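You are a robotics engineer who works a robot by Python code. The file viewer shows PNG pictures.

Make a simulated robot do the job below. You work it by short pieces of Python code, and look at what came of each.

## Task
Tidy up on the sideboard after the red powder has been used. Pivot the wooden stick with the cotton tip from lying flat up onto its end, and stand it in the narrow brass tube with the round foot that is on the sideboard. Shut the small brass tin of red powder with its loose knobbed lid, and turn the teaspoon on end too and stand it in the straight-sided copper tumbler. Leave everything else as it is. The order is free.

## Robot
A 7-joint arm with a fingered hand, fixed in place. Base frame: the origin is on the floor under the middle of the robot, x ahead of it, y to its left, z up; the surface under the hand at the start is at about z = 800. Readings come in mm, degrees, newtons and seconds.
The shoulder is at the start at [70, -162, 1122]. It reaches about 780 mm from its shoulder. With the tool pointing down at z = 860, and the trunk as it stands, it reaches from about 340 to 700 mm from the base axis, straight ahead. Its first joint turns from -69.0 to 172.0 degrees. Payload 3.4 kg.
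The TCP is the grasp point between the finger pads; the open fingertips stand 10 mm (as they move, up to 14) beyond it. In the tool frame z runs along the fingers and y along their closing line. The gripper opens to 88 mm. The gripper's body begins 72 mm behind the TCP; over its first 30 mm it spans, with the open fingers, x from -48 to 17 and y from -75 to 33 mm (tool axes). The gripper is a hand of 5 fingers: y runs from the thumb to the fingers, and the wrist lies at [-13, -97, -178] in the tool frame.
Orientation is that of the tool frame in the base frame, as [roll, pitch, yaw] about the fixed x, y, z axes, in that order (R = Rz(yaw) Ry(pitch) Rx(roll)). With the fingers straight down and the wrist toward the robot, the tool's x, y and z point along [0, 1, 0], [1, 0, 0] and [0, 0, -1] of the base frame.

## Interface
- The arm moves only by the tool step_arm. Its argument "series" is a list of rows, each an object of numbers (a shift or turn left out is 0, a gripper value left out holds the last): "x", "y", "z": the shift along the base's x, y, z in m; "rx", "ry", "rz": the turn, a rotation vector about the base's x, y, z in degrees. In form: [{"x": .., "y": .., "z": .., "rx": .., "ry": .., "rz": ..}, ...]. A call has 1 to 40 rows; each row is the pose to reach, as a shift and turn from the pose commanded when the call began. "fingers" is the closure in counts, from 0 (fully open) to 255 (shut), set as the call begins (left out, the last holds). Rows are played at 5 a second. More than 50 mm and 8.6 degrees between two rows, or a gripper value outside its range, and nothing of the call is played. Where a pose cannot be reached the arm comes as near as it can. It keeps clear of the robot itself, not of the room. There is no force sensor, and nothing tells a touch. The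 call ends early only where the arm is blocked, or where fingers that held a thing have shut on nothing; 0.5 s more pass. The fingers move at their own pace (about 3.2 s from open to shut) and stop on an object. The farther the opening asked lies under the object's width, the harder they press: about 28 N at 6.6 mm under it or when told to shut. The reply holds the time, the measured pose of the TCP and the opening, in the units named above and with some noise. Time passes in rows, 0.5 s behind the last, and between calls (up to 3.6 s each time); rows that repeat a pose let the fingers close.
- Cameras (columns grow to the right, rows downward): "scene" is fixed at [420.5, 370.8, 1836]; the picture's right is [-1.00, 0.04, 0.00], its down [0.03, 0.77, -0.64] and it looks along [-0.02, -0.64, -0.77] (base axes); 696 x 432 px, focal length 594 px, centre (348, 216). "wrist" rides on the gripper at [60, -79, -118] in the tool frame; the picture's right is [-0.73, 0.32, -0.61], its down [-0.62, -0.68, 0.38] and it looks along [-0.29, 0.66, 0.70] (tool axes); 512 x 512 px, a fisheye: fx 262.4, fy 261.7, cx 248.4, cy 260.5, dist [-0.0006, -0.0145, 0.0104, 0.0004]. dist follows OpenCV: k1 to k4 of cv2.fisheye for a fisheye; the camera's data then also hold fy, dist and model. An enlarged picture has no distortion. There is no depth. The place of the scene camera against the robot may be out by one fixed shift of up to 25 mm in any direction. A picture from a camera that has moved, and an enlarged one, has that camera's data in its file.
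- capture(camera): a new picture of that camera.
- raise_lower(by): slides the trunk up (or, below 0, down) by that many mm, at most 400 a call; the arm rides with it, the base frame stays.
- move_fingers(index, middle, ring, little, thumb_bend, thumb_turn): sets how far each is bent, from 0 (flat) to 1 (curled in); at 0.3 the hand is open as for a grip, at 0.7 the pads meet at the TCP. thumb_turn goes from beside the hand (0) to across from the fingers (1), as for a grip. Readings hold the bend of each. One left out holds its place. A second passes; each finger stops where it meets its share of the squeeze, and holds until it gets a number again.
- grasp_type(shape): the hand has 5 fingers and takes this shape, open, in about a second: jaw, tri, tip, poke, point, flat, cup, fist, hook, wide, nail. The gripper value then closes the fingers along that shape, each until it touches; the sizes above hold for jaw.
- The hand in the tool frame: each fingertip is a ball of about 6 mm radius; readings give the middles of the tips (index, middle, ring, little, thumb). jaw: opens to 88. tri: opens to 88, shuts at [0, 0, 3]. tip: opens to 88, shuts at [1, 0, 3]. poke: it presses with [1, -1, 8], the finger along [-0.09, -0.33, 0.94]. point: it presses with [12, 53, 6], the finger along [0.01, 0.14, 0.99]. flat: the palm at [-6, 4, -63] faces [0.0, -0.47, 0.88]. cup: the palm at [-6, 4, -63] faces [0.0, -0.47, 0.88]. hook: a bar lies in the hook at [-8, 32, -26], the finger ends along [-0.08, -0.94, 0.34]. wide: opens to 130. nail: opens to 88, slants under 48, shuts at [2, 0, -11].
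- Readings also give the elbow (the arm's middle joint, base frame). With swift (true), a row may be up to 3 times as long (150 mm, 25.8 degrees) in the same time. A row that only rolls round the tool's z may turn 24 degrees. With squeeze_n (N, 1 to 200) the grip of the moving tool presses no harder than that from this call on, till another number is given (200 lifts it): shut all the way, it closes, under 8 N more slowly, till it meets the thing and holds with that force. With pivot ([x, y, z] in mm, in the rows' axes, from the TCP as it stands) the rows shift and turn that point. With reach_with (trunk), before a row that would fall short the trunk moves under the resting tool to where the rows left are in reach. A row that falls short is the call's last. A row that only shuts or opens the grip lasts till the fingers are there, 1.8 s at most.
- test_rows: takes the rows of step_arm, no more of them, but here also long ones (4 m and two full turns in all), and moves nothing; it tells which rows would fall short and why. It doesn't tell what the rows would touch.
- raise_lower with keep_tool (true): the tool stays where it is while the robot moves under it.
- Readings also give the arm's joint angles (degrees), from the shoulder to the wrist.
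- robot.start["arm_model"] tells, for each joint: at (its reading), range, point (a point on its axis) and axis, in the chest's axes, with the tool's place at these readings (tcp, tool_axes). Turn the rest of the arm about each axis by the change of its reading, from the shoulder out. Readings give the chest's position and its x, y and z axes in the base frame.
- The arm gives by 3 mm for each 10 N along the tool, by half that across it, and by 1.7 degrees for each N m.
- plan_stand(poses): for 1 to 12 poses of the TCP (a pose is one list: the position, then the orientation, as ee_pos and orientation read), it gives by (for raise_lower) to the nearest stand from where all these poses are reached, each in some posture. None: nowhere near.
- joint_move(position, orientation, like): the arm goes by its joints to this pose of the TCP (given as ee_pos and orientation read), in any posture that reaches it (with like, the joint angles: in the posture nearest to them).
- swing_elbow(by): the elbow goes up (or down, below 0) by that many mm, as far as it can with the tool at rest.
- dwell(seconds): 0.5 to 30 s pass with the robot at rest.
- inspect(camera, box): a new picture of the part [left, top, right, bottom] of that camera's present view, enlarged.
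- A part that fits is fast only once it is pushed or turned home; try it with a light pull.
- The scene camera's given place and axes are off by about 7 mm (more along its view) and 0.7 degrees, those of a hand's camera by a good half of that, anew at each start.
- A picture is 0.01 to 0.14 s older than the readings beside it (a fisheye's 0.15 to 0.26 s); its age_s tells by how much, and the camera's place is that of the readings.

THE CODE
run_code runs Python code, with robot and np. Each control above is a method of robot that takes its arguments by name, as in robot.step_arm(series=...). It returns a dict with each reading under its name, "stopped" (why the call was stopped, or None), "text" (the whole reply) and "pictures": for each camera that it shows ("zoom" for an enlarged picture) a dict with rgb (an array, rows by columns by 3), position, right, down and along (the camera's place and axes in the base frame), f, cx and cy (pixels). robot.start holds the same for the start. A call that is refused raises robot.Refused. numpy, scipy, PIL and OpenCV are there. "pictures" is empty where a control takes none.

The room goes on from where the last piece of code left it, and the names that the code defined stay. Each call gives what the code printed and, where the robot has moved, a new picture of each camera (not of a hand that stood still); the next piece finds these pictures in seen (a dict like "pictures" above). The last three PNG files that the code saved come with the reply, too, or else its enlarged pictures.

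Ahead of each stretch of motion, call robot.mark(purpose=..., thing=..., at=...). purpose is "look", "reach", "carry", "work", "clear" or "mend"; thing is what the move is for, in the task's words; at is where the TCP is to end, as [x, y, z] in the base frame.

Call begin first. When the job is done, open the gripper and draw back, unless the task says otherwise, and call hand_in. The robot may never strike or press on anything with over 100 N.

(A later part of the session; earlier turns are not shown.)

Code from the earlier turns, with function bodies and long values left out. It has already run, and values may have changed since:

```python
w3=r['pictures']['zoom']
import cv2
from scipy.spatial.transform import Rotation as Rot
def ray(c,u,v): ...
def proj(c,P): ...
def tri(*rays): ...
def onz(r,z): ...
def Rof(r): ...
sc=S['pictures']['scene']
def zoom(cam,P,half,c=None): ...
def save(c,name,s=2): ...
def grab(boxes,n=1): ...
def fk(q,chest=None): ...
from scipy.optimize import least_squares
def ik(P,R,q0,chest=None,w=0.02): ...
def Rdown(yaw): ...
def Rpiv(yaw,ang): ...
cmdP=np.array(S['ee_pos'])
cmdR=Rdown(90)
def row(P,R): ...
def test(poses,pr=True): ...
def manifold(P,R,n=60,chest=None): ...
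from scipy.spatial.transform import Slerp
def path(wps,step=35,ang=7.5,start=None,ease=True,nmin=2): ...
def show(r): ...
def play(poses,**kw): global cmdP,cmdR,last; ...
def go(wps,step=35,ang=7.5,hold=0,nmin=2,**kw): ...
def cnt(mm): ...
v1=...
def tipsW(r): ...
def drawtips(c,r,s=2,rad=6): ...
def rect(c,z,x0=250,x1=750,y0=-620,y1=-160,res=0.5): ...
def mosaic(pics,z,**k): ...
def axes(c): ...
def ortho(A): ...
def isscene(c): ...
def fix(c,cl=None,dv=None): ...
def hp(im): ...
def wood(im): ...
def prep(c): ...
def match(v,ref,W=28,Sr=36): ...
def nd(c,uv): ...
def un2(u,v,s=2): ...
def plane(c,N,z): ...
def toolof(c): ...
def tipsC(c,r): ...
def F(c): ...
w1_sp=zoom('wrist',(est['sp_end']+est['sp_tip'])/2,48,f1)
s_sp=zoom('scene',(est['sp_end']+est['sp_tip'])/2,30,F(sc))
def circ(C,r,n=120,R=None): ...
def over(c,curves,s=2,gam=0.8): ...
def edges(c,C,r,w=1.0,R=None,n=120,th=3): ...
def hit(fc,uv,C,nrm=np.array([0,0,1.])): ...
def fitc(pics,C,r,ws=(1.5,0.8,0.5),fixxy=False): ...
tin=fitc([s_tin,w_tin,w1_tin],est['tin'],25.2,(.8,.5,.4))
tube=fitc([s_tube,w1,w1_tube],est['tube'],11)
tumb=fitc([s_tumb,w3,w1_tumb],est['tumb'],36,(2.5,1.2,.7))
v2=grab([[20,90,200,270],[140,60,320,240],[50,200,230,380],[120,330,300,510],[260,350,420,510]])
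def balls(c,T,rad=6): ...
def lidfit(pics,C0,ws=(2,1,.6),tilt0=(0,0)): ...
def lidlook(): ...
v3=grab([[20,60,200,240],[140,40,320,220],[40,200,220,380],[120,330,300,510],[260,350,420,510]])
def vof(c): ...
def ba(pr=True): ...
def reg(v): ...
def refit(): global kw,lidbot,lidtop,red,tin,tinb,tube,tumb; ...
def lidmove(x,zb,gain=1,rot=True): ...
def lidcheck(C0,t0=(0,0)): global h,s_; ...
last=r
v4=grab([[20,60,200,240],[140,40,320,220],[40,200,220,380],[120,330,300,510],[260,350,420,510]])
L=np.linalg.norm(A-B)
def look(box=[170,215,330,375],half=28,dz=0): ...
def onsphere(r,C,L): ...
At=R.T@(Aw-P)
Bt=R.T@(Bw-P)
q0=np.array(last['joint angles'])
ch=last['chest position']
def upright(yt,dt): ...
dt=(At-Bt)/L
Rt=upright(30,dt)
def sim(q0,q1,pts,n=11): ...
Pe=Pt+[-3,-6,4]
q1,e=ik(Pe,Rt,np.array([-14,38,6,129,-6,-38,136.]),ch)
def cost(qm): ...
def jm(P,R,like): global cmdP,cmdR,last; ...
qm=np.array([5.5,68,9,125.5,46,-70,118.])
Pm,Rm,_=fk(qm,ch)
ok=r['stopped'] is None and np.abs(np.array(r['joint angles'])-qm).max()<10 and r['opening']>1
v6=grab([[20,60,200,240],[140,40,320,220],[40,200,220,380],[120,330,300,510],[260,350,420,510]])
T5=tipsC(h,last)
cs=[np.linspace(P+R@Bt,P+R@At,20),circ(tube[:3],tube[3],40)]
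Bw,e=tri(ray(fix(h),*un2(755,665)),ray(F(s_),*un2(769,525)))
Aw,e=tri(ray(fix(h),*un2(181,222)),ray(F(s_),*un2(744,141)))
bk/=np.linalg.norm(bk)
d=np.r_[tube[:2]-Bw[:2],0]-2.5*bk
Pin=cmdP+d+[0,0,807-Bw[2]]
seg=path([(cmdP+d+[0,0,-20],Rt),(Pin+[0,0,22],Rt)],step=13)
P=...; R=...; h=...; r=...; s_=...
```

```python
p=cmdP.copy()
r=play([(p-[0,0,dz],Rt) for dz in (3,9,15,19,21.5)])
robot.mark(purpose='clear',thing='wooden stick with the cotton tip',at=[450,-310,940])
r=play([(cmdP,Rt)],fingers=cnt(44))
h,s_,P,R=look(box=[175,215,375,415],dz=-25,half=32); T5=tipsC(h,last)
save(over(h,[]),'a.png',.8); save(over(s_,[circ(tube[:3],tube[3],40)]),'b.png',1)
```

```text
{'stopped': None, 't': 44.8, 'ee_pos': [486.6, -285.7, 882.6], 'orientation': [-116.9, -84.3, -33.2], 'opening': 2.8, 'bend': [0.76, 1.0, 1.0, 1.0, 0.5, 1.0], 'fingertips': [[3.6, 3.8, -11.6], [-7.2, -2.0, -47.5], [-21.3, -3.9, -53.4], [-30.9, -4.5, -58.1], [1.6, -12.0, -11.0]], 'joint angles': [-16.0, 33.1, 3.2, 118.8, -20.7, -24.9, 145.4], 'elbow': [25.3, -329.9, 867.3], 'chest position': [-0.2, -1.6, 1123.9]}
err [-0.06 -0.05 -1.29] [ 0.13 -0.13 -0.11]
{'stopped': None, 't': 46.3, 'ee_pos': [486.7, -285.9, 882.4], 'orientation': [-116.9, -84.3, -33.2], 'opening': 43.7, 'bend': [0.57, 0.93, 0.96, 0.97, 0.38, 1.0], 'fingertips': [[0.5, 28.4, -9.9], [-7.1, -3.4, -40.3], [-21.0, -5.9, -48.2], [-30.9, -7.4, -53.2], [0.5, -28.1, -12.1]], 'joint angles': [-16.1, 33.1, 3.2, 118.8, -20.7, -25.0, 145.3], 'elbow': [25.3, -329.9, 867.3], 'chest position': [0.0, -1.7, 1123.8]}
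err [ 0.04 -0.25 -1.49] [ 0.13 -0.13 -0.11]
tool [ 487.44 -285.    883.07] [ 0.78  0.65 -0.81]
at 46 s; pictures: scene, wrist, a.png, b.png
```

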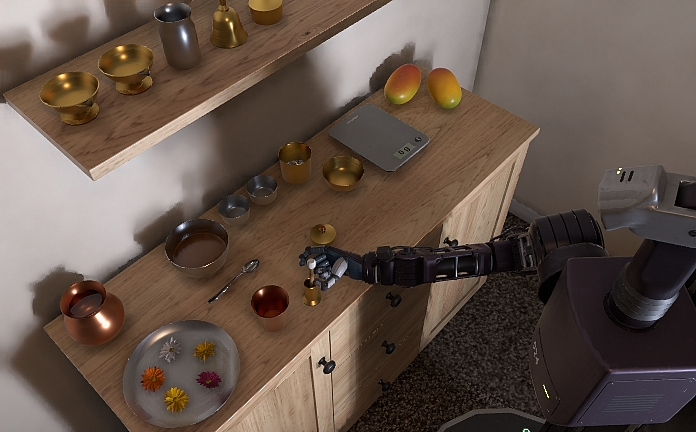

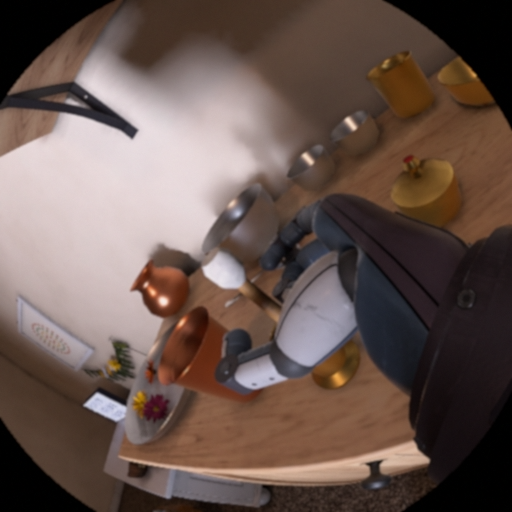

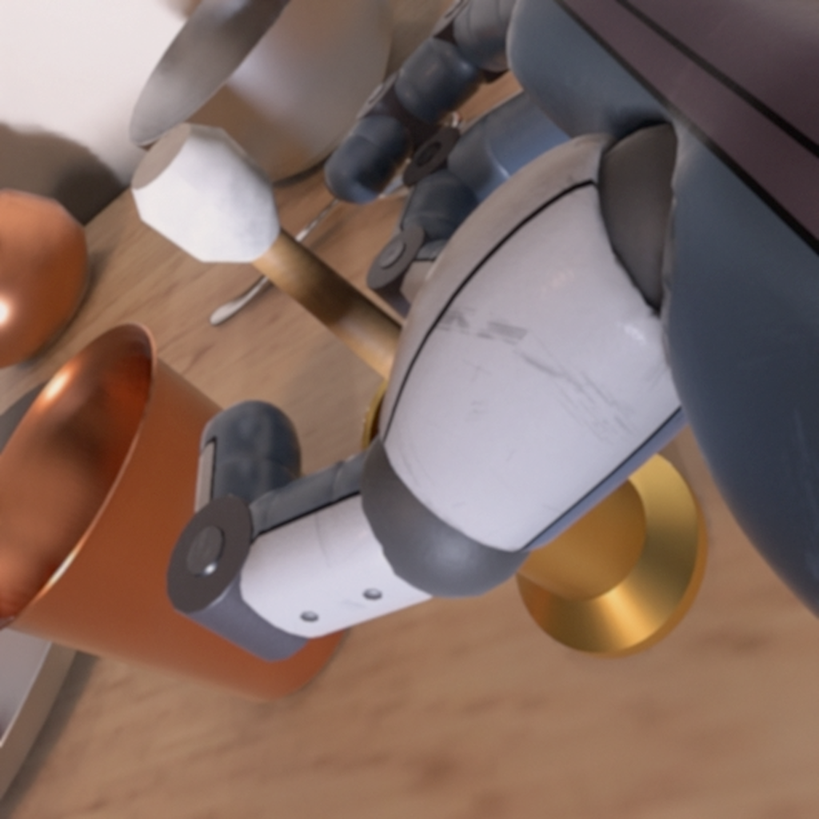

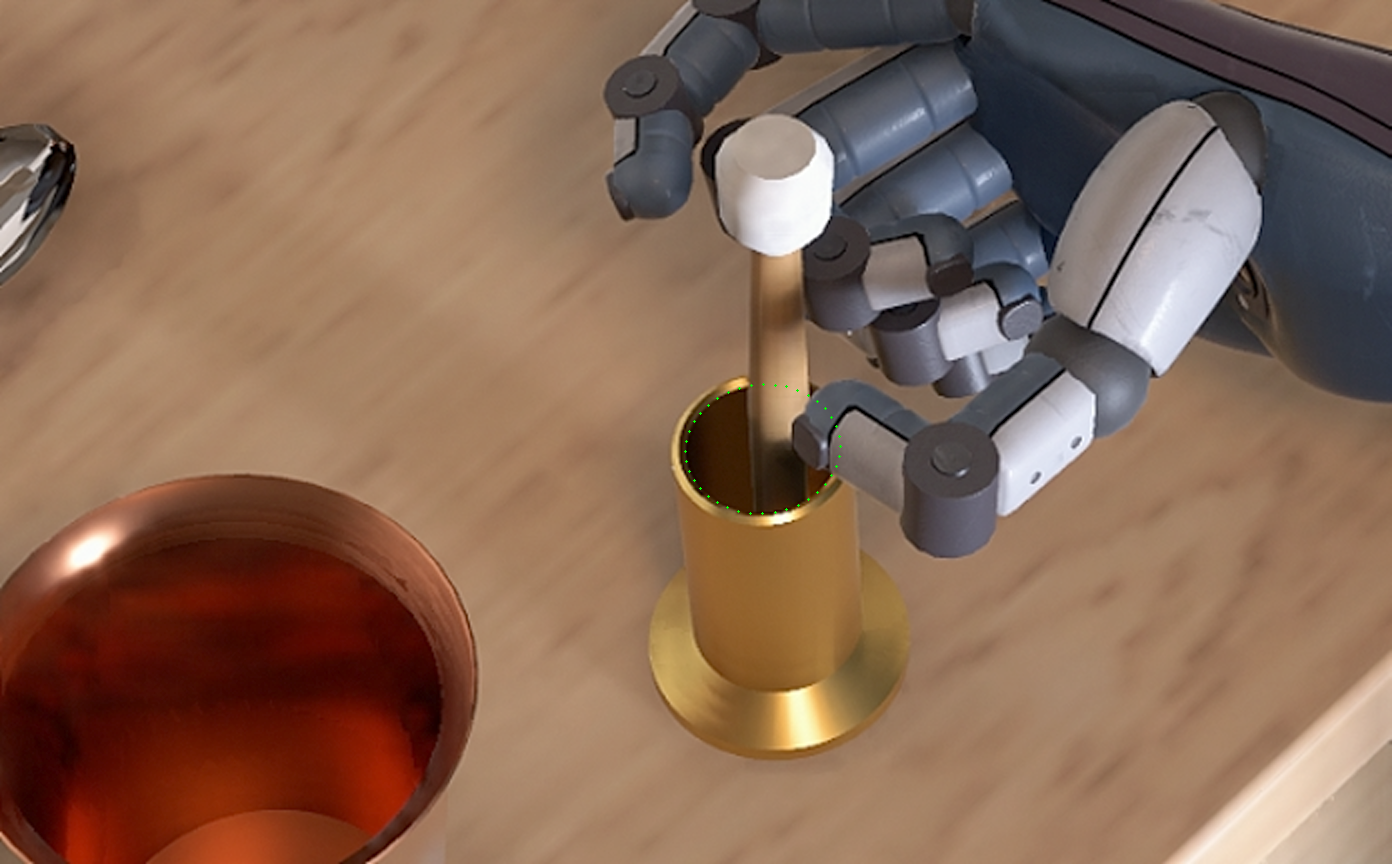

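```python
Ctop,e=tri(ray(fix(h),*un2(160/.8,158/.8)),ray(F(s_),*un2(774,147))); print('cotton',Ctop,e)
SE,e=tri(ray(F(s_sp),*un2(322,743)),ray(F(w1_sp),167,104),ray(F(w3),381,252)); print(SE,e)
ST,e=tri(ray(F(s_sp),*un2(1045,133)),ray(F(w1_sp),393,473)); print(ST,e)
SN,e=tri(ray(F(s_sp),*un2(810,303)),ray(F(w1_sp),324,336)); print(SN,e)
us=(SE-ST); us[2]=0; LS=np.linalg.norm(us); us/=LS; ns=np.array([us[1],-us[0],0]); ysp=np.degrees(np.arctan2(us[1],us[0])); print(LS,ysp,(SN-ST)@ns)
pts=np.array([un2(*p) for p in [(322,743),(360,715),(420,663),(490,600),(560,535),(620,475),(690,407),(750,350),(810,303)]])
H=hit(F(s_sp),pts,ST,ns); print(np.c_[(H-ST)@us,H[:,2]])
pts=np.array([(167,104),(180,130),(198,163),(225,200),(255,237),(280,268),(305,300),(324,336)])
H=hit(F(w1_sp),pts,ST,ns); print(np.c_[(H-ST)@us,H[:,2]])
sb=zoom('scene',[705,-385,835],42,F(sc))
bowl=fitc([sb,v1['pics'][1],v4['pics'][1]],[706,-392,850],67,(8,5,3,1.5,1))
print('bowl rel spoon u,n',(bowl[:3]-ST)@us,(bowl[:3]-ST)@ns,' tumbler',(tumb[:3]-ST)@us,(tumb[:3]-ST)@ns,' cotton',(Ctop-ST)@us,(Ctop-ST)@ns)
save(over(sb,[circ(bowl[:3],bowl[3])]),'a.png',.7); save(over(v1['pics'][1],[circ(bowl[:3],bowl[3])]),'b.png',.8)
save(np.hstack([v2['pics'][1]['rgb'],v3['pics'][0]['rgb']]),'c.png',1.5)
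```

```text
cotton [ 472.34 -292.65  918.21] [array([ 0.01, -0.19,  0.14]), array([-0.01,  0.19, -0.14])]
[ 688.36 -279.98  801.84] [array([ 0.02,  0.17, -0.1 ]), array([ 0.04, -0.54,  0.06]), array([-0.06,  0.37,  0.04])]
[ 590.24 -378.18  810.5 ] [array([ 0.17, -0.61,  0.47]), array([-0.17,  0.61, -0.47])]
[ 622.26 -345.63  813.46] [array([-0.,  0., -0.]), array([ 0., -0.,  0.])]
138.81248324020962 45.023530590380595 -0.350117175220247
[[138.73 802.11]
 [131.95 801.6 ]
 [120.81 802.45]
 [107.61 803.95]
 [ 94.2  805.89]
 [ 82.44 808.48]
 [ 68.72 811.09]
 [ 56.93 813.07]
 [ 45.45 812.91]]
[[139.58 801.39]
 [130.2  801.04]
 [117.85 801.15]
 [101.93 803.82]
 [ 85.4  807.54]
 [ 71.88 810.54]
 [ 58.41 813.29]
 [ 45.87 813.15]]
[ 710.08 -394.5   845.88   69.45] 75 0.389
bowl rel spoon u,n 73.15966756915762 96.31287492322872  tumbler 76.73781537635435 -129.14517078145846  cotton -22.83117052423455 -143.85532738184327
at 46 s; pictures: a.png, b.png, c.png
```

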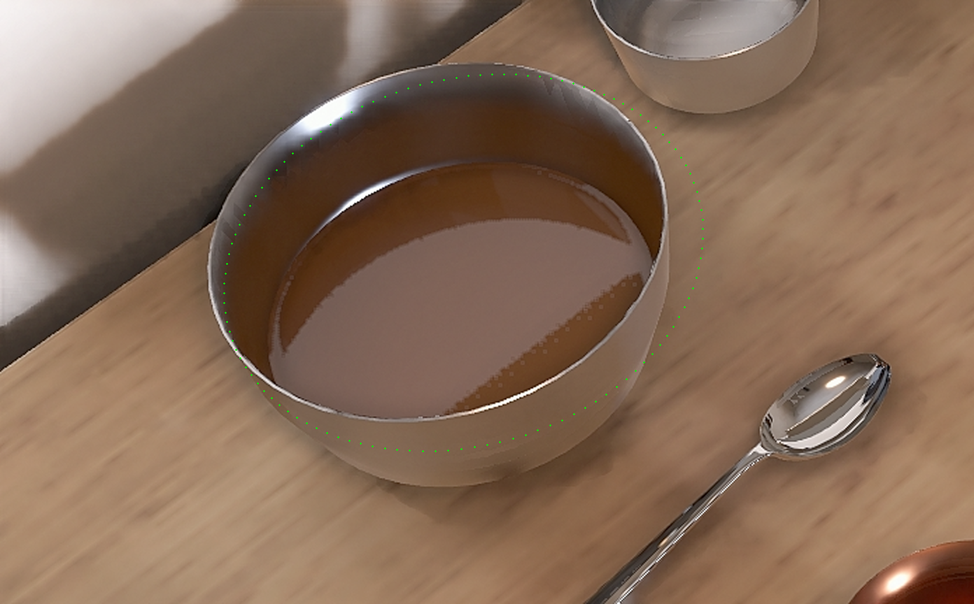

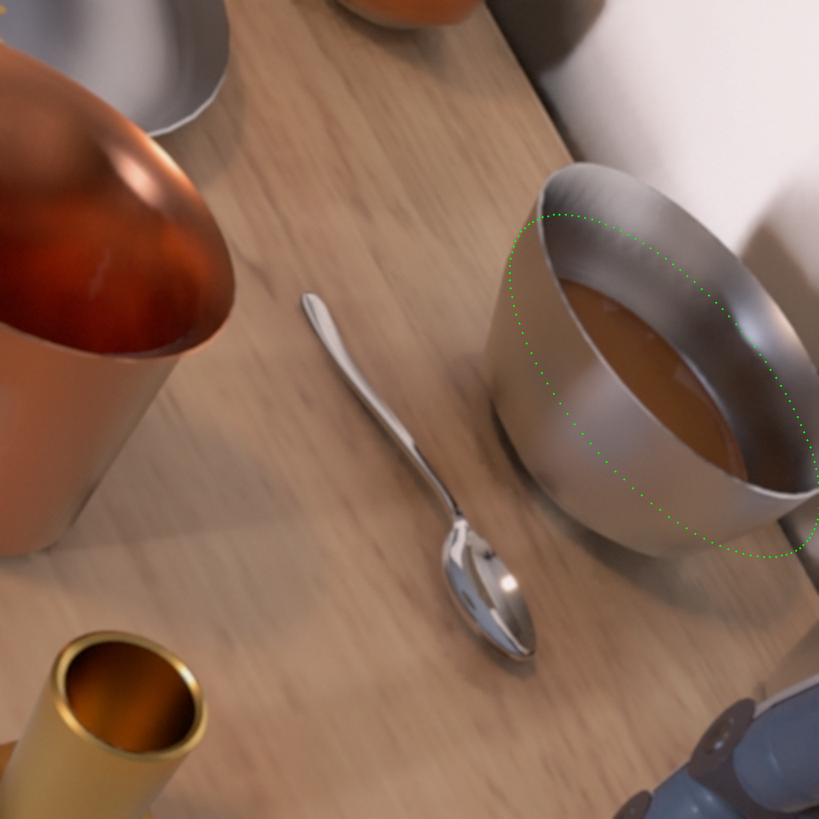

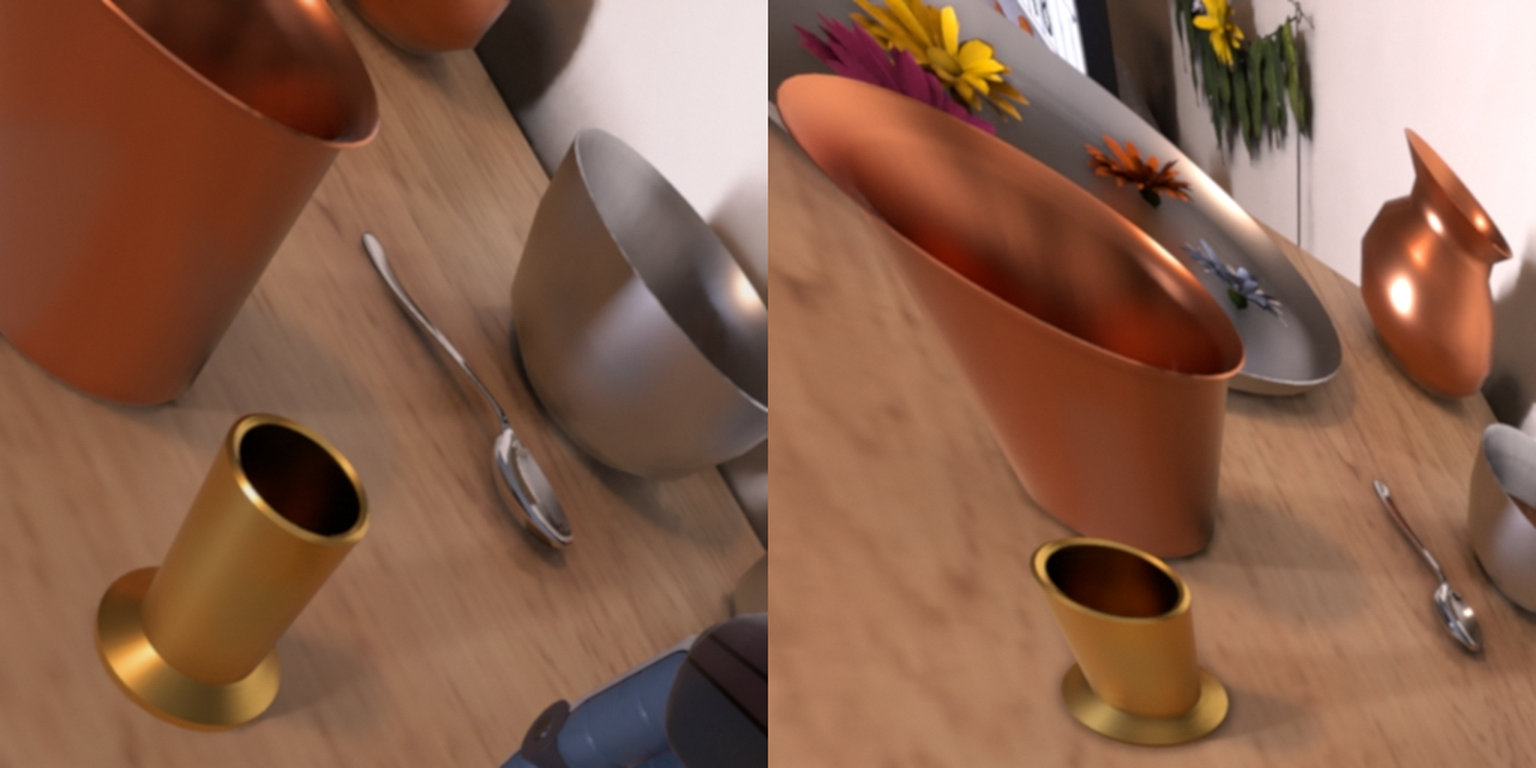

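```python
E=[(F(sb),np.array([(209,270),(240,358),(330,412),(420,420),(560,372),(650,270),(666,200),(620,110),(480,64),(350,97),(260,170)])/1.4),(F(v1['pics'][1]),np.array([(540,205),(580,164),(560,285),(620,390),(700,465),(790,497),(700,235),(780,330)])/1.6)]
s=least_squares(lambda x:np.concatenate([np.linalg.norm(hit(fc,uv,x[:3])-x[:3],axis=1)-x[3] for fc,uv in E]),bowl); print(s.x,np.abs(s.fun).max())
bowl=fitc([sb,v1['pics'][1],v4['pics'][1]],s.x[:3],s.x[3],(2,1))
print('bowl rel spoon u,n',(bowl[:3]-ST)@us,(bowl[:3]-ST)@ns)
# handle width from the scene picture
for a,b in [((478,578),(505,618)),((548,515),(572,552)),((610,457),(630,492)),((405,643),(432,685)),((680,393),(697,422))]:
    c=hit(F(s_sp),np.array([un2(*(np.array(a)+b)/2)]),ST,ns)[0]; H=hit(F(s_sp),np.array([un2(*a),un2(*b)]),c); print(round((c-ST)@us),((H[0]-H[1])@ns).round(1))
# finger joints of the open hand in the tool frame, from the scene picture
for n,(u,v,xx) in dict(idxDIP=(643,83,7),thumbIP=(952,458,8),thumbMCP=(1095,375,1),midDIP=(830,247,-1),midPIP=(735,150,-1),ringDIP=(900,318,-15)).items():
    Q=hit(F(s_),np.array([un2(u,v)]),P+R[:,0]*xx,R[:,0])[0]; print(n,R.T@(Q-P))
sh=zoom('scene',P+R@np.array([0,-25,-80]),50,F(sc))
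gridpts=[np.array([P+R@np.array([5,y,z]) for z in range(-180,11,5)]) for y in (0,20,30,40,50)]
save(over(sh,gridpts),'a.png',1.2)
```

```text
[ 713.75 -389.28  860.87   64.22] 3.8471106819952325
[ 714.1  -389.88  861.94   64.84] 179 0.175
bowl rel spoon u,n 79.26229695435518 95.88877227449866
107 8.2
94 7.5
82 6.8
121 8.4
69 5.7
idxDIP [  7.    39.42 -16.54]
thumbIP [  8.   -47.45 -18.91]
thumbMCP [  1.   -41.87 -45.21]
midDIP [ -1.     2.34 -26.2 ]
midPIP [ -1.    26.46 -23.74]
ringDIP [-15.    -4.74 -32.07]
at 46 s; pictures: a.png
```

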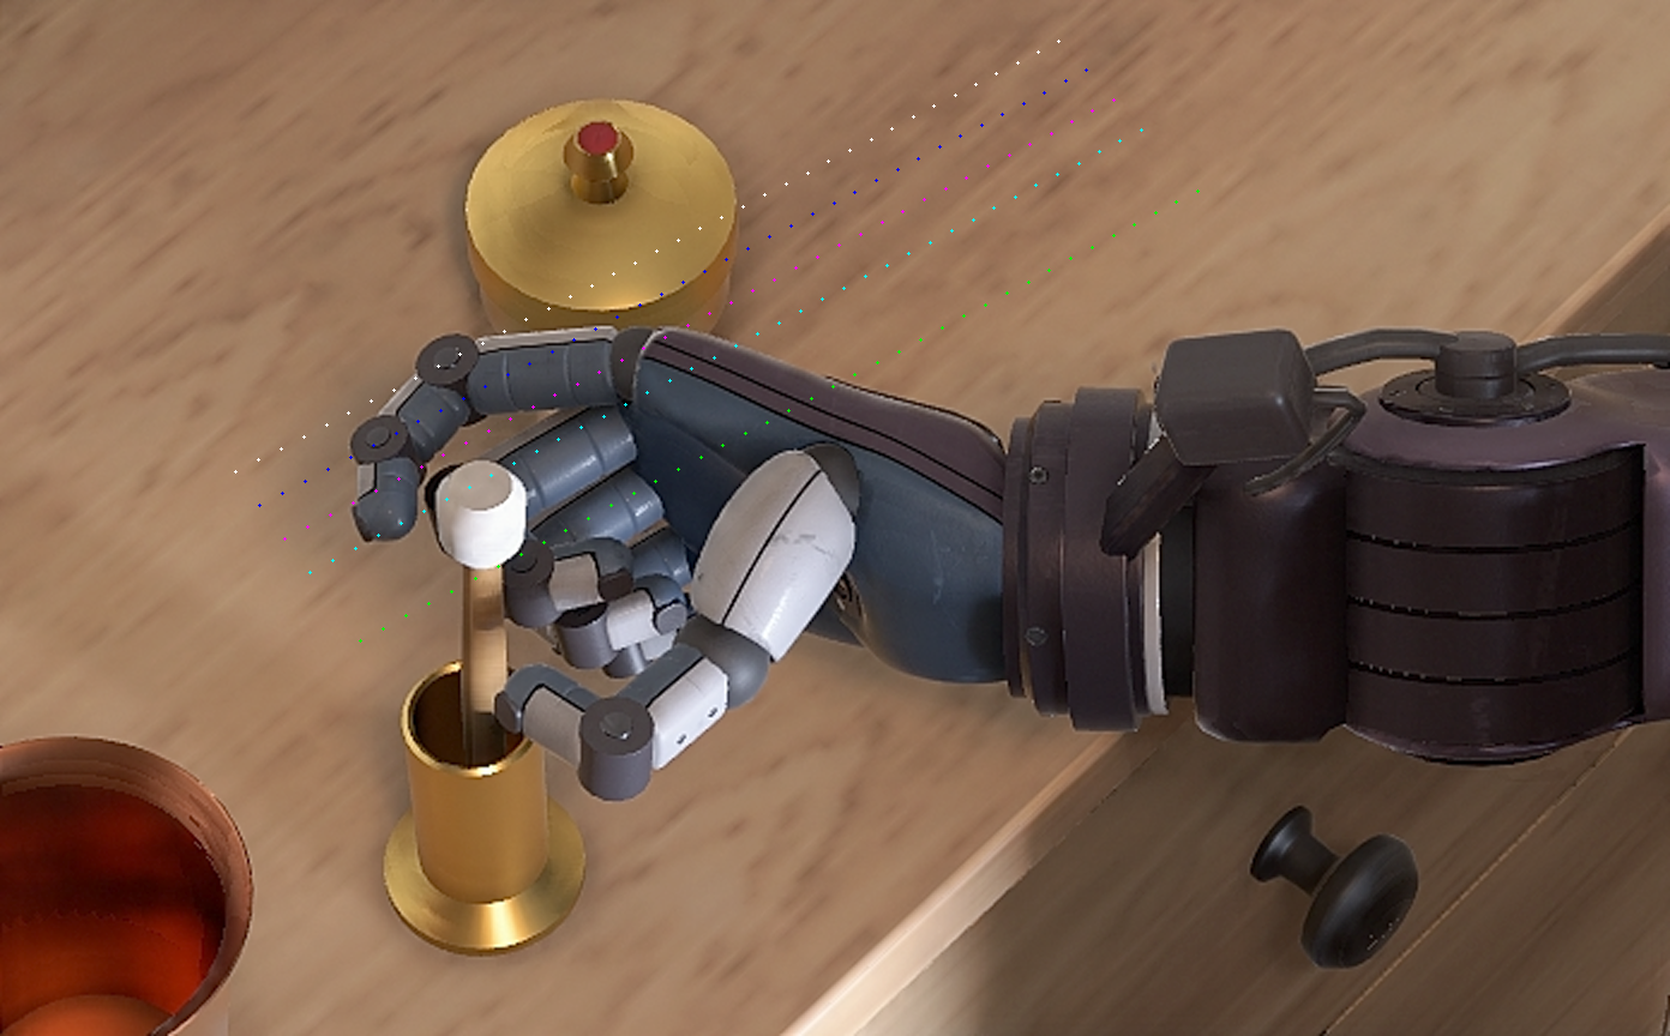

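```python
def tl(u,v,xx): return R.T@(hit(F(sh),np.array([un2(u,v,2.4)]),P+R[:,0]*xx,R[:,0])[0]-P)
for n,a in dict(PIP=(450,356,9),DIP=(378,436,7),MCP=(640,362,6),back1=(680,330,6),back2=(830,380,3),back3=(990,425,0),fl1=(1075,420,-13+20),wr=(1475,352,35),cam=(1235,375,80)).items(): print(n,tl(*a))
MCP=tl(640,362,6); PIP=tl(450,356,9)-[6,0,0]; DIP=tl(378,436,7)-[6,0,0]
l1=np.linalg.norm((PIP-MCP)[1:]); l2=np.linalg.norm((DIP-PIP)[1:]); print(l1,l2)
def handpts(op):
    ty=op/2+6.2; tip=np.array([1.5,ty,-10.7]); dip=tip+(DIP-[0.5,28.4,-9.9])
    d=(dip-MCP)[1:]; D=np.linalg.norm(d); a=(l1*l1-l2*l2+D*D)/(2*D); hh=np.sqrt(l1*l1-a*a); e=d/D
    pip=np.r_[3,MCP[1:]+a*e+hh*np.array([e[1],-e[0]])]
    out=[]
    def cap(a,b,r,name):
        for t in np.linspace(0,1,5): out.append((np.array(a)*(1-t)+np.array(b)*t,r,name))
    cap(tip,dip,6.3,'i3');cap(dip,pip,7,'i2');cap(pip,MCP,7.5,'i1')
    th=np.array([1.5,-ty,-12]); ip=th+[0,-19,-7]; cap(th,ip,7,'t3');cap(ip,[0,-ty*.6-25,-45],8,'t2');cap([0,-ty*.6-25,-45],[0,-22,-88],13,'t1')
    for x,dy,dz,nm in ((-8,0,0,'m'),(-22,-5,-5,'r'),(-35,-10,-12,'l')):
        m=np.array([x,MCP[1]+dy*.6+1,MCP[2]+dz*.6]); p_=np.array([x,27+dy,-24+dz]); d_=np.array([x,2+dy,-26+dz])
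        cap(m,p_,7.5,nm+'1');cap(p_,d_,7,nm+'2');cap(d_,[x,-5,-41+dz],6.5,nm+'3')
    for x in (5,-8,-22,-36): cap([x,MCP[1]-3+(x<-10)*x*.12,MCP[2]-4],[x*.7-3,-35,-118],11.5,'palm')
    cap([-13,-58,-128],[-13,-97,-178],33,'flange'); out.append((np.array([-13,-97,-178.]),48,'wrist')); out.append((np.array([66,-92,-132.]),24,'cam'))
    return np.array([o[0] for o in out]),np.array([o[1] for o in out]),[o[2] for o in out]
obst=dict(bowl=(bowl[:2],65.5,862),tumb=(tumb[:2],37,876),stick=(Ctop[:2],12,919),tin=(tin[:2],29,850),plate=(np.array([712,-125]),118,825))
def clear(P_,R_,op,names=None):
    Q,rad,nm=handpts(op); W=P_+Q@R_.T; o={}
    for k,(c,r_,zt) in obst.items():
        if names and k not in names: continue
        dr=np.linalg.norm(W[:,:2]-c,axis=1)-r_; dz=W[:,2]-zt
        d=np.where((dr>0)&(dz>0),np.hypot(dr,dz),np.maximum(dr,dz))-rad; o[k]=(round(d.min(),1),nm[d.argmin()])
    return {k:(float(a),b) for k,(a,b) in o.items()}
def grasp(ug,al,dyaw,roll,op,gap=3):
    R_=Rdown(45+dyaw)@Rot.from_euler('x',-roll,degrees=True).as_matrix()@Rot.from_euler('y',-al,degrees=True).as_matrix()
    tipw=ST+us*ug+ns*(4.1+6+gap); tipw[2]=806.3
    return tipw-R_@np.array([1.5,op/2+6.2,-10.7]),R_
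for ug in (100,108):
  for al in (10,20):
    for dyaw,op in ((0,16),(5,26),(8,34),(10,42)):
        P_,R_=grasp(ug,al,dyaw,0,op); print(ug,al,dyaw,op,clear(P_,R_,op,['bowl','tumb','plate']),clear(P_,R_,7,['bowl']))
```

```text
PIP [  9.    47.59 -37.03]
DIP [  7.    39.92 -16.36]
MCP [  6.    26.67 -67.39]
back1 [  6.    29.03 -77.9 ]
back2 [  3.     3.23 -96.11]
back3 [  -0.    -22.3  -116.33]
fl1 [   7.    -35.92 -127.47]
wr [  35.    -86.1  -185.32]
cam [  80.    -96.26 -126.67]
36.878323800247145 22.042336209395863
100 10 0 16 {'bowl': (-11.0, 'i1'), 'tumb': (29.1, 'flange'), 'plate': (42.1, 't1')} {'bowl': (-8.0, 'i1')}
100 10 5 26 {'bowl': (-7.8, 'i1'), 'tumb': (24.8, 'flange'), 'plate': (44.0, 't1')} {'bowl': (-2.3, 'i1')}
100 10 8 34 {'bowl': (-5.2, 'i1'), 'tumb': (22.2, 'flange'), 'plate': (45.9, 't1')} {'bowl': (1.8, 'i1')}
100 10 10 42 {'bowl': (-2.6, 'i1'), 'tumb': (20.1, 'flange'), 'plate': (47.6, 't1')} {'bowl': (5.6, 'i1')}
100 20 0 16 {'bowl': (-9.3, 'i1'), 'tumb': (33.8, 'flange'), 'plate': (36.4, 't1')} {'bowl': (-6.5, 'i1')}
100 20 5 26 {'bowl': (-5.6, 'i1'), 'tumb': (27.1, 'flange'), 'plate': (38.2, 't1')} {'bowl': (-0.6, 'i1')}
100 20 8 34 {'bowl': (-2.8, 'i1'), 'tumb': (23.0, 'flange'), 'plate': (40.0, 't1')} {'bowl': (3.6, 'i1')}
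100 20 10 42 {'bowl': (-0.0, 'i1'), 'tumb': (19.9, 'flange'), 'plate': (41.7, 't1')} {'bowl': (7.5, 'i1')}
108 10 0 16 {'bowl': (-7.2, 'i1'), 'tumb': (31.3, 'flange'), 'plate': (34.9, 't1')} {'bowl': (-4.4, 'i1')}
108 10 5 26 {'bowl': (-3.9, 'i1'), 'tumb': (26.5, 'flange'), 'plate': (36.7, 't1')} {'bowl': (1.1, 'i1')}
108 10 8 34 {'bowl': (-1.3, 'i1'), 'tumb': (23.5, 'flange'), 'plate': (38.5, 't1')} {'bowl': (5.1, 'i1')}
108 10 10 42 {'bowl': (1.2, 'i1'), 'tumb': (21.2, 'flange'), 'plate': (40.1, 't1')} {'bowl': (8.8, 'i1')}
108 20 0 16 {'bowl': (-5.2, 'i1'), 'tumb': (37.5, 'flange'), 'plate': (29.3, 't1')} {'bowl': (-2.6, 'i1')}
108 20 5 26 {'bowl': (-1.4, 'i1'), 'tumb': (30.3, 'flange'), 'plate': (30.9, 't1')} {'bowl': (3.2, 'i1')}
108 20 8 34 {'bowl': (1.4, 'i1'), 'tumb': (25.8, 'flange'), 'plate': (32.6, 't1')} {'bowl': (7.2, 'i1')}
108 20 10 42 {'bowl': (4.1, 'i1'), 'tumb': (22.4, 'flange'), 'plate': (34.2, 't1')} {'bowl': (10.9, 'i1')}
at 46 s; pictures: none, as the robot has not moved
```

```python
OP=40
Pg,Rg=grasp(106,20,9,2,OP,gap=2.5); print(Pg,clear(Pg,Rg,OP))
zt=Rg[:,2]
Ppre=Pg-zt*45-ns*6
SLg=Slerp([0,1],Rot.from_matrix([cmdR,Rg])); sl=lambda t:SLg(t).as_matrix()
wps=[(cmdP-24*bk+[0,0,12],sl(0)),(cmdP-34*bk+[8,-8,60],sl(0.1)),([505,-335,972],sl(.3)),([600,-320,945],sl(.66)),(Ppre+[-10,0,45]-ns*6,sl(.93)),(Ppre,Rg)]
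seg=path(wps,step=30,ang=7.5)
def audit(seg,op,q=None,every=1):
    q=np.array(last['joint angles']) if q is None else q
    for i,(P_,R_) in enumerate(seg):
        q,e=ik(P_,R_,q,ch); c=clear(P_,R_,op); k=min(c,key=lambda k:c[k][0])
        if i%every==0 or i==len(seg)-1: print(i,P_.round(),q.round(),round(e,1),fk(q,ch)[2][3].round(),k,c[k])
    return q
q=audit(seg+[(Pg-zt*25-ns*3,Rg),(Pg-zt*10,Rg),(Pg,Rg)],44)
test(seg+[(Pg,Rg)])
for yt in (15,25,35):
    Ri=Rpiv(yt,56); a=np.radians(yt); Pi=np.r_[tumb[:2]+22*np.array([np.cos(a),np.sin(a)]),905]-Ri@np.array([2,-2,-11])
    print(yt,clear(Pi,Ri,30),end=' ')
    test(seg+[(Pg,Rg),(Pg+[0,0,70],Rg),(Pi+[25,10,85],Ri),(Pi,Ri)])
```

```text
[ 650.18 -301.    795.85] {'bowl': (3.2, 'i1'), 'tumb': (18.1, 'flange'), 'stick': (100.5, 'wrist'), 'tin': (179.2, 'l2'), 'plate': (34.2, 't1')}
0 [ 475. -291.  888.] [-19.  34.   5. 121. -20. -24. 146.] 0.0 [  14. -338.  873.] stick (3.8, 'm2')
1 [ 466. -300.  902.] [-22.  39.   8. 124. -17. -27. 146.] 0.0 [   7. -359.  891.] stick (13.7, 't3')
2 [ 465. -308.  937.] [-24.  52.  10. 130.  -7. -37. 145.] 0.0 [  20. -409.  942.] stick (23.3, 't3')
3 [ 470. -318.  955.] [-27.  63.  14. 132.   2. -42. 143.] 0.0 [  36. -442.  992.] stick (37.6, 't3')
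4 [ 486. -329.  967.] [-26.  75.  15. 129.  11. -45. 142.] 0.0 [  63. -463. 1045.] stick (48.3, 't3')
5 [ 505. -335.  972.] [-10.  83.   1. 126.  21. -47. 135.] 0.0 [  92. -469. 1080.] stick (54.6, 't3')
6 [ 523. -334.  971.] [ 14.  74. -13. 121.  32. -57. 114.] 0.0 [ 119. -458. 1043.] stick (54.9, 't2')
7 [ 544. -332.  966.] [ 28.  67. -21. 116.  35. -67. 100.] 0.0 [ 155. -443. 1022.] stick (55.5, 't2')
8 [ 565. -329.  960.] [ 39.  61. -28. 110.  35. -75.  90.] 0.0 [ 192. -426. 1012.] stick (61.2, 't2')
9 [ 585. -324.  953.] [ 47.  55. -33. 103.  33. -81.  82.] 0.0 [ 226. -407. 1010.] stick (70.9, 't2')
10 [ 601. -320.  944.] [ 61.  55. -52.  96.  36. -81.  81.] 0.0 [ 251. -402. 1043.] tumb (76.9, 't2')
11 [ 613. -309.  933.] [ 73.  52. -70.  90.  40. -81.  81.] 0.0 [ 278. -388. 1071.] tumb (64.8, 't2')
12 [ 624. -294.  916.] [ 82.  46. -84.  83.  43. -81.  81.] 0.0 [ 305. -364. 1092.] tumb (48.2, 't2')
13 [ 634. -282.  897.] [ 85.  39. -92.  74.  46. -81.  78.] 0.0 [ 329. -333. 1099.] tumb (29.7, 't2')
14 [ 643. -279.  873.] [ 84.  32. -95.  64.  46. -80.  72.] 0.0 [ 346. -302. 1089.] tumb (16.0, 't2')
15 [ 651. -282.  849.] [ 81.  27. -96.  55.  46. -78.  68.] 0.0 [ 355. -279. 1076.] tumb (20.1, 't2')
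16 [ 654. -283.  838.] [ 80.  25. -97.  50.  46. -76.  66.] 0.0 [ 358. -267. 1069.] bowl (20.1, 'i2')
17 [ 652. -291.  819.] [ 78.  25. -97.  48.  45. -74.  66.] 0.0 [ 357. -266. 1059.] bowl (11.7, 'i1')
18 [ 652. -298.  805.] [ 77.  24. -97.  45.  45. -71.  66.] 0.0 [ 356. -264. 1052.] bowl (5.3, 'i1')
19 [ 650. -301.  796.] [ 76.  24. -97.  45.  44. -70.  66.] 0.0 [ 355. -263. 1047.] bowl (2.8, 'i1')
every row is in reach
15 {'bowl': (122.7, 'i2'), 'tumb': (4.8, 'l1'), 'stick': (22.7, 'palm'), 'tin': (145.8, 'palm'), 'plate': (86.5, 't3')} would fall short: row 20, 21 (row 20: joint 6, 7 at its end (1 is at the shoulder); short by 4.0 mm and 2.0 degrees; another posture of the arm reaches the last pose; wit
25 {'bowl': (121.3, 'i1'), 'tumb': (4.8, 'l1'), 'stick': (18.2, 'palm'), 'tin': (142.1, 'palm'), 'plate': (88.0, 't3')} every row is in reach
35 {'bowl': (119.3, 'i1'), 'tumb': (4.8, 'l1'), 'stick': (12.2, 'palm'), 'tin': (140.2, 'palm'), 'plate': (89.2, 'i3')} every row is in reach
at 46 s; pictures: scene, wrist
```

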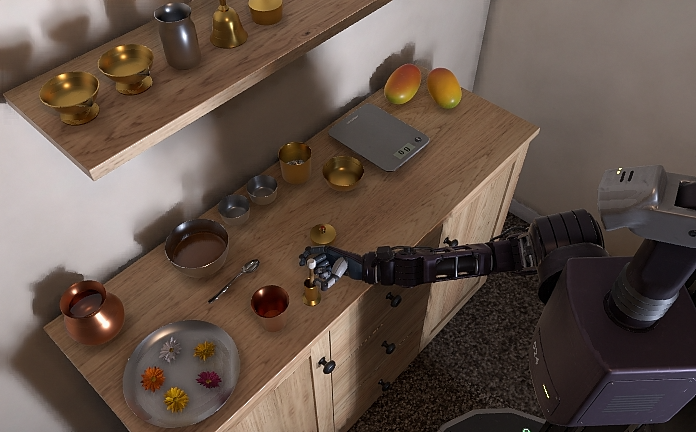

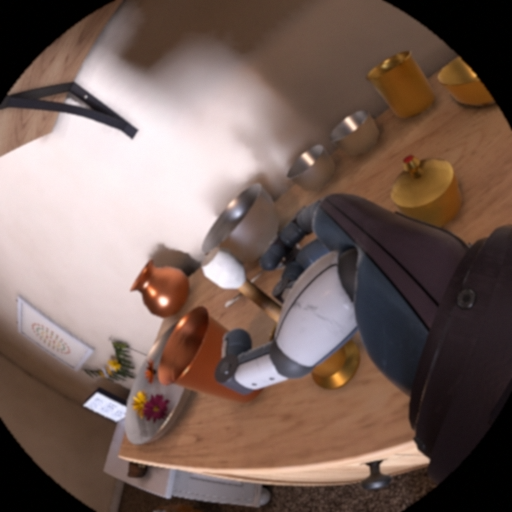

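```python
Ppre=Pg-zt*38-ns*2
wps=[(cmdP-24*bk+[0,0,10],sl(0)),(cmdP-30*bk+[10,-10,52],sl(0.08)),([510,-325,958],sl(.28)),([600,-320,942],sl(.62)),(Ppre+[-4,4,50]+ns*3,sl(.93)),(Ppre,Rg)]
seg=path(wps,step=30,ang=7.5); q=audit(seg,44,every=2); r=test(seg+[(Pg,Rg)])
if 'every row' in r['text']:
    r=play(seg[:4])
    if not r['stopped']:
        robot.mark(purpose='reach',thing='teaspoon',at=Pg.round(1).tolist())
        r=play(seg[4:]+[seg[-1]],fingers=cnt(OP))
    v7=grab([[20,60,200,240],[140,40,320,220],[40,200,220,380],[120,330,300,510],[260,350,420,510],[130,170,310,350]]); v7['read']=last
    try: reg(v7)
    except Exception as ex: print(ex)
    h,s_,P,R=look(box=[160,180,360,380],dz=5,half=40); T7=tipsC(h,last); print(T7)
    cs=[np.array([ST,SN,SE]),circ(bowl[:3],bowl[3])]
    save(over(h,balls(h,T7[[0,4]])+cs),'a.png',1); save(over(s_,balls(s_,T7[[0,4]])+cs),'b.png',1)
```

```text
0 [ 475. -291.  887.] [-19.  34.   6. 121. -20. -24. 146.] 0.0 [  13. -338.  873.] stick (4.5, 'm2')
2 [ 470. -310.  935.] [-23.  52.   9. 129.  -7. -36. 145.] 0.0 [  23. -407.  938.] stick (18.2, 't3')
4 [ 497. -323.  956.] [-16.  73.   4. 128.   9. -45. 141.] 0.0 [  75. -458. 1030.] stick (36.2, 't3')
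6 [ 533. -325.  957.] [ 17.  70. -17. 120.  29. -59. 113.] 0.0 [ 130. -450. 1023.] stick (41.7, 't2')
8 [ 575. -322.  949.] [ 40.  59. -30. 108.  33. -74.  90.] 0.0 [ 200. -419. 1006.] stick (60.1, 't2')
10 [ 610. -317.  937.] [ 59.  52. -49.  93.  34. -81.  79.] 0.0 [ 259. -392. 1033.] tumb (70.1, 't2')
12 [ 641. -296.  911.] [ 77.  42. -76.  76.  40. -81.  75.] 0.0 [ 314. -349. 1074.] tumb (47.8, 't2')
14 [ 654. -287.  870.] [ 79.  30. -86.  58.  40. -81.  66.] 0.0 [ 348. -293. 1071.] tumb (26.0, 't2')
16 [ 655. -288.  832.] [ 76.  25. -88.  48.  39. -77.  63.] 0.0 [ 356. -265. 1053.] bowl (14.8, 'i2')
every row is in reach
{'stopped': None, 't': 47.7, 'ee_pos': [480.1, -316.6, 946.9], 'orientation': [-176.5, -71.4, 28.5], 'opening': 43.7, 'bend': [0.57, 0.93, 0.95, 0.96, 0.38, 1.0], 'fingertips': [[0.5, 28.4, -9.9], [-7.1, -3.4, -40.3], [-21.0, -6.6, -47.6], [-30.7, -7.1, -52.1], [0.5, -28.1, -12.1]], 'joint angles': [-21.4, 63.1, 8.4, 129.8, 0.6, -42.8, 144.0], 'elbow': [49.0, -436.8, 984.3], 'chest position': [-0.5, -2.1, 1123.4]}
err [ 0.02  0.8  -0.52] [-0.19  0.1  -0.1 ]
{'stopped': None, 't': 51.3, 'ee_pos': [654.7, -288.8, 830.0], 'orientation': [178.0, 20.0, 53.4], 'opening': 40.7, 'bend': [0.59, 0.93, 0.95, 0.96, 0.38, 1.0], 'fingertips': [[0.4, 25.8, -9.5], [-7.1, -3.4, -40.3], [-21.0, -6.6, -47.6], [-30.7, -7.1, -52.1], [0.5, -27.2, -11.7]], 'joint angles': [80.7, 24.3, -100.2, 47.9, 48.0, -73.9, 66.5], 'elbow': [359.9, -264.0, 1070.6], 'chest position': [0.8, -2.2, 1123.6]}
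err [-0.7  -0.46 -1.54] [0.06 0.1  0.08]
23 [1.37 2.35 0.  ]
dv [-0.47  0.05  0.39 -0.15 -0.04  0.03] 0.1462529014121401
tool [ 656.2  -287.77  829.04] [ 0.8   0.58 -2.49]
[[ 678.94 -299.83  838.7 ]
 [ 656.53 -279.23  869.21]
 [ 647.41 -285.66  880.7 ]
 [ 642.35 -291.34  888.23]
 [ 636.55 -267.95  838.95]]
at 51 s; pictures: scene, wrist, a.png, b.png
```

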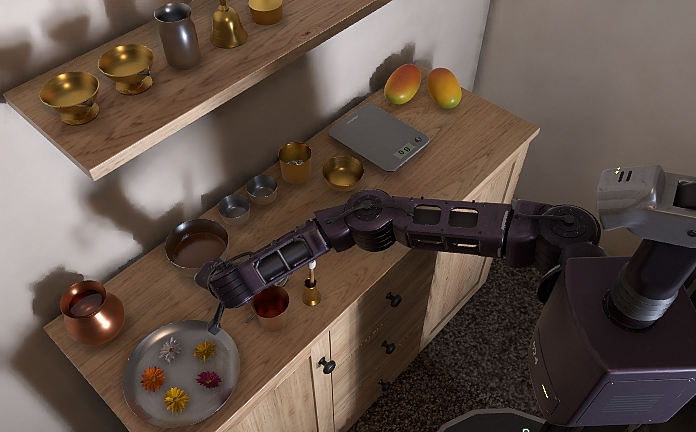

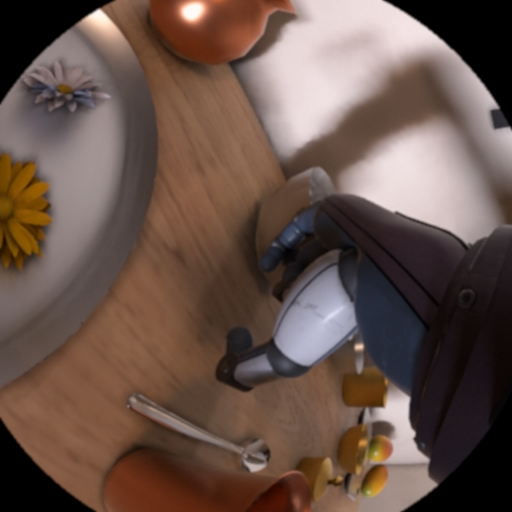

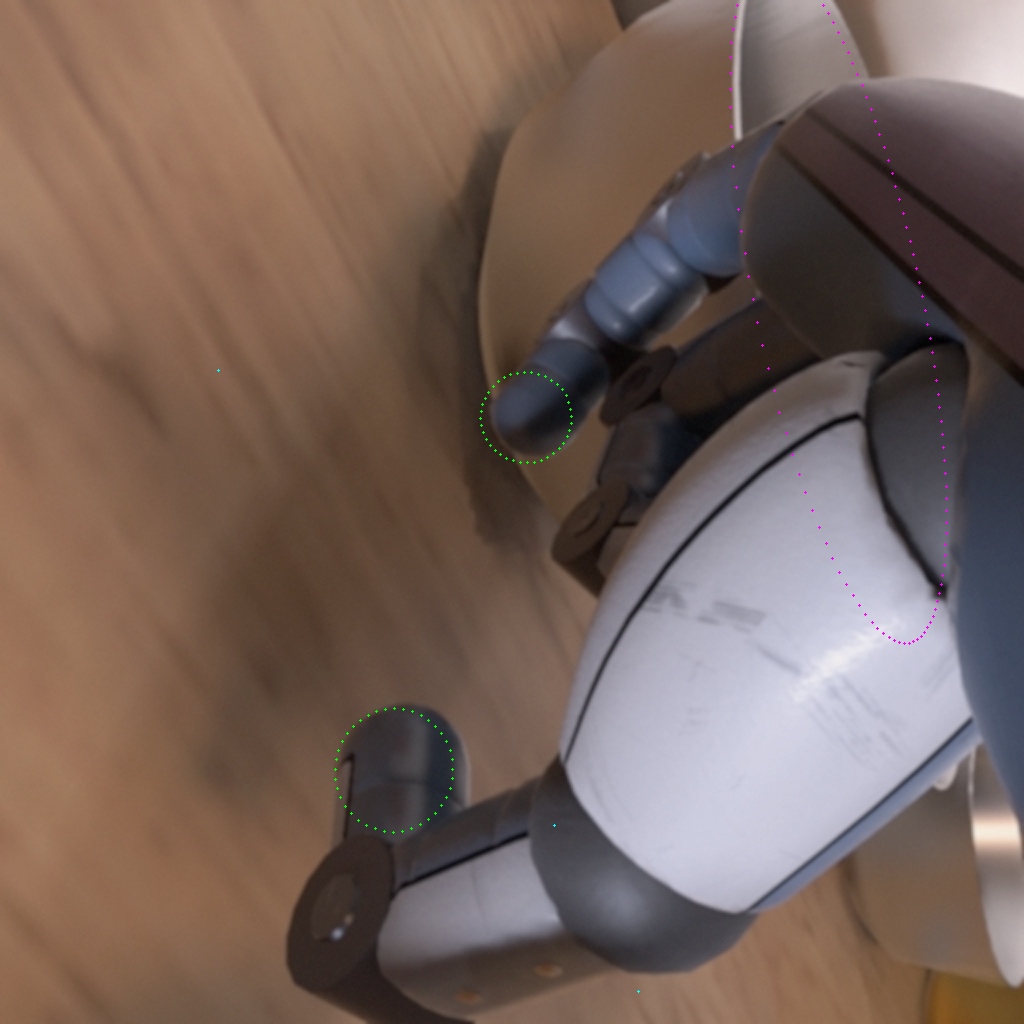

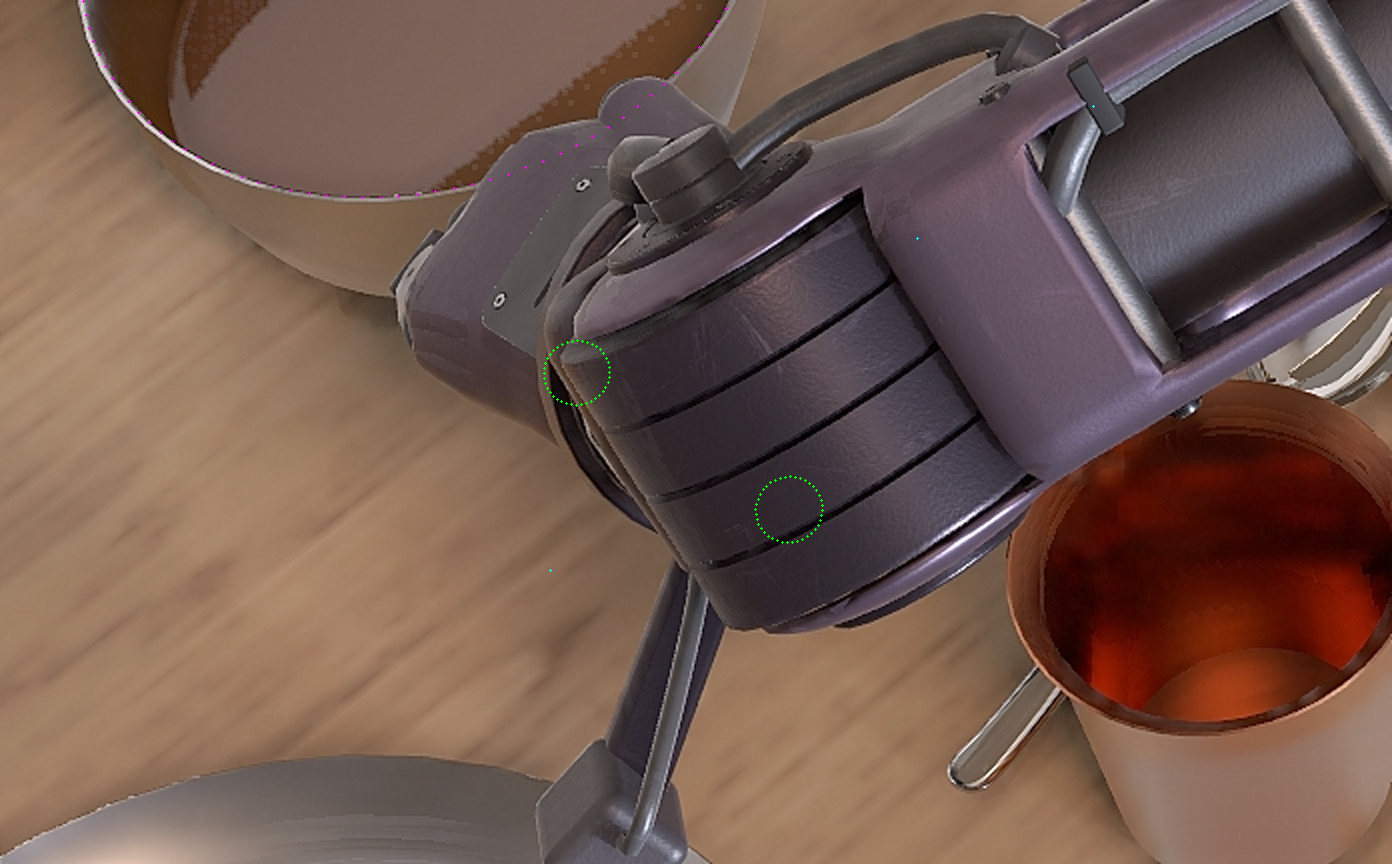

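```python
w7a=robot.inspect(camera='wrist',box=[110,335,290,510])['pictures']['zoom']
s7a=robot.inspect(camera='scene',box=[225,250,355,340])['pictures']['zoom']
sfull=robot.capture(camera='scene')['pictures']['scene']
save(over(w7a,[circ([*tumb[:2],799.5],25),circ(tumb[:3],tumb[3])]),'a.png',1); save(over(s7a,[circ(tumb[:3],tumb[3]),circ(tube[:3],tube[3],40)]),'b.png',1)
g=lambda c:np.log(cv2.GaussianBlur(c['rgb'].astype(np.float32),(0,0),1)+20)
D=g(sfull)-g(sc); D-=np.median(D,(0,1)); save(np.clip(np.abs(D)*400,0,255).astype(np.uint8),'c.png',1.5)
```

```text
at 51 s; pictures: a.png, b.png, c.png
```

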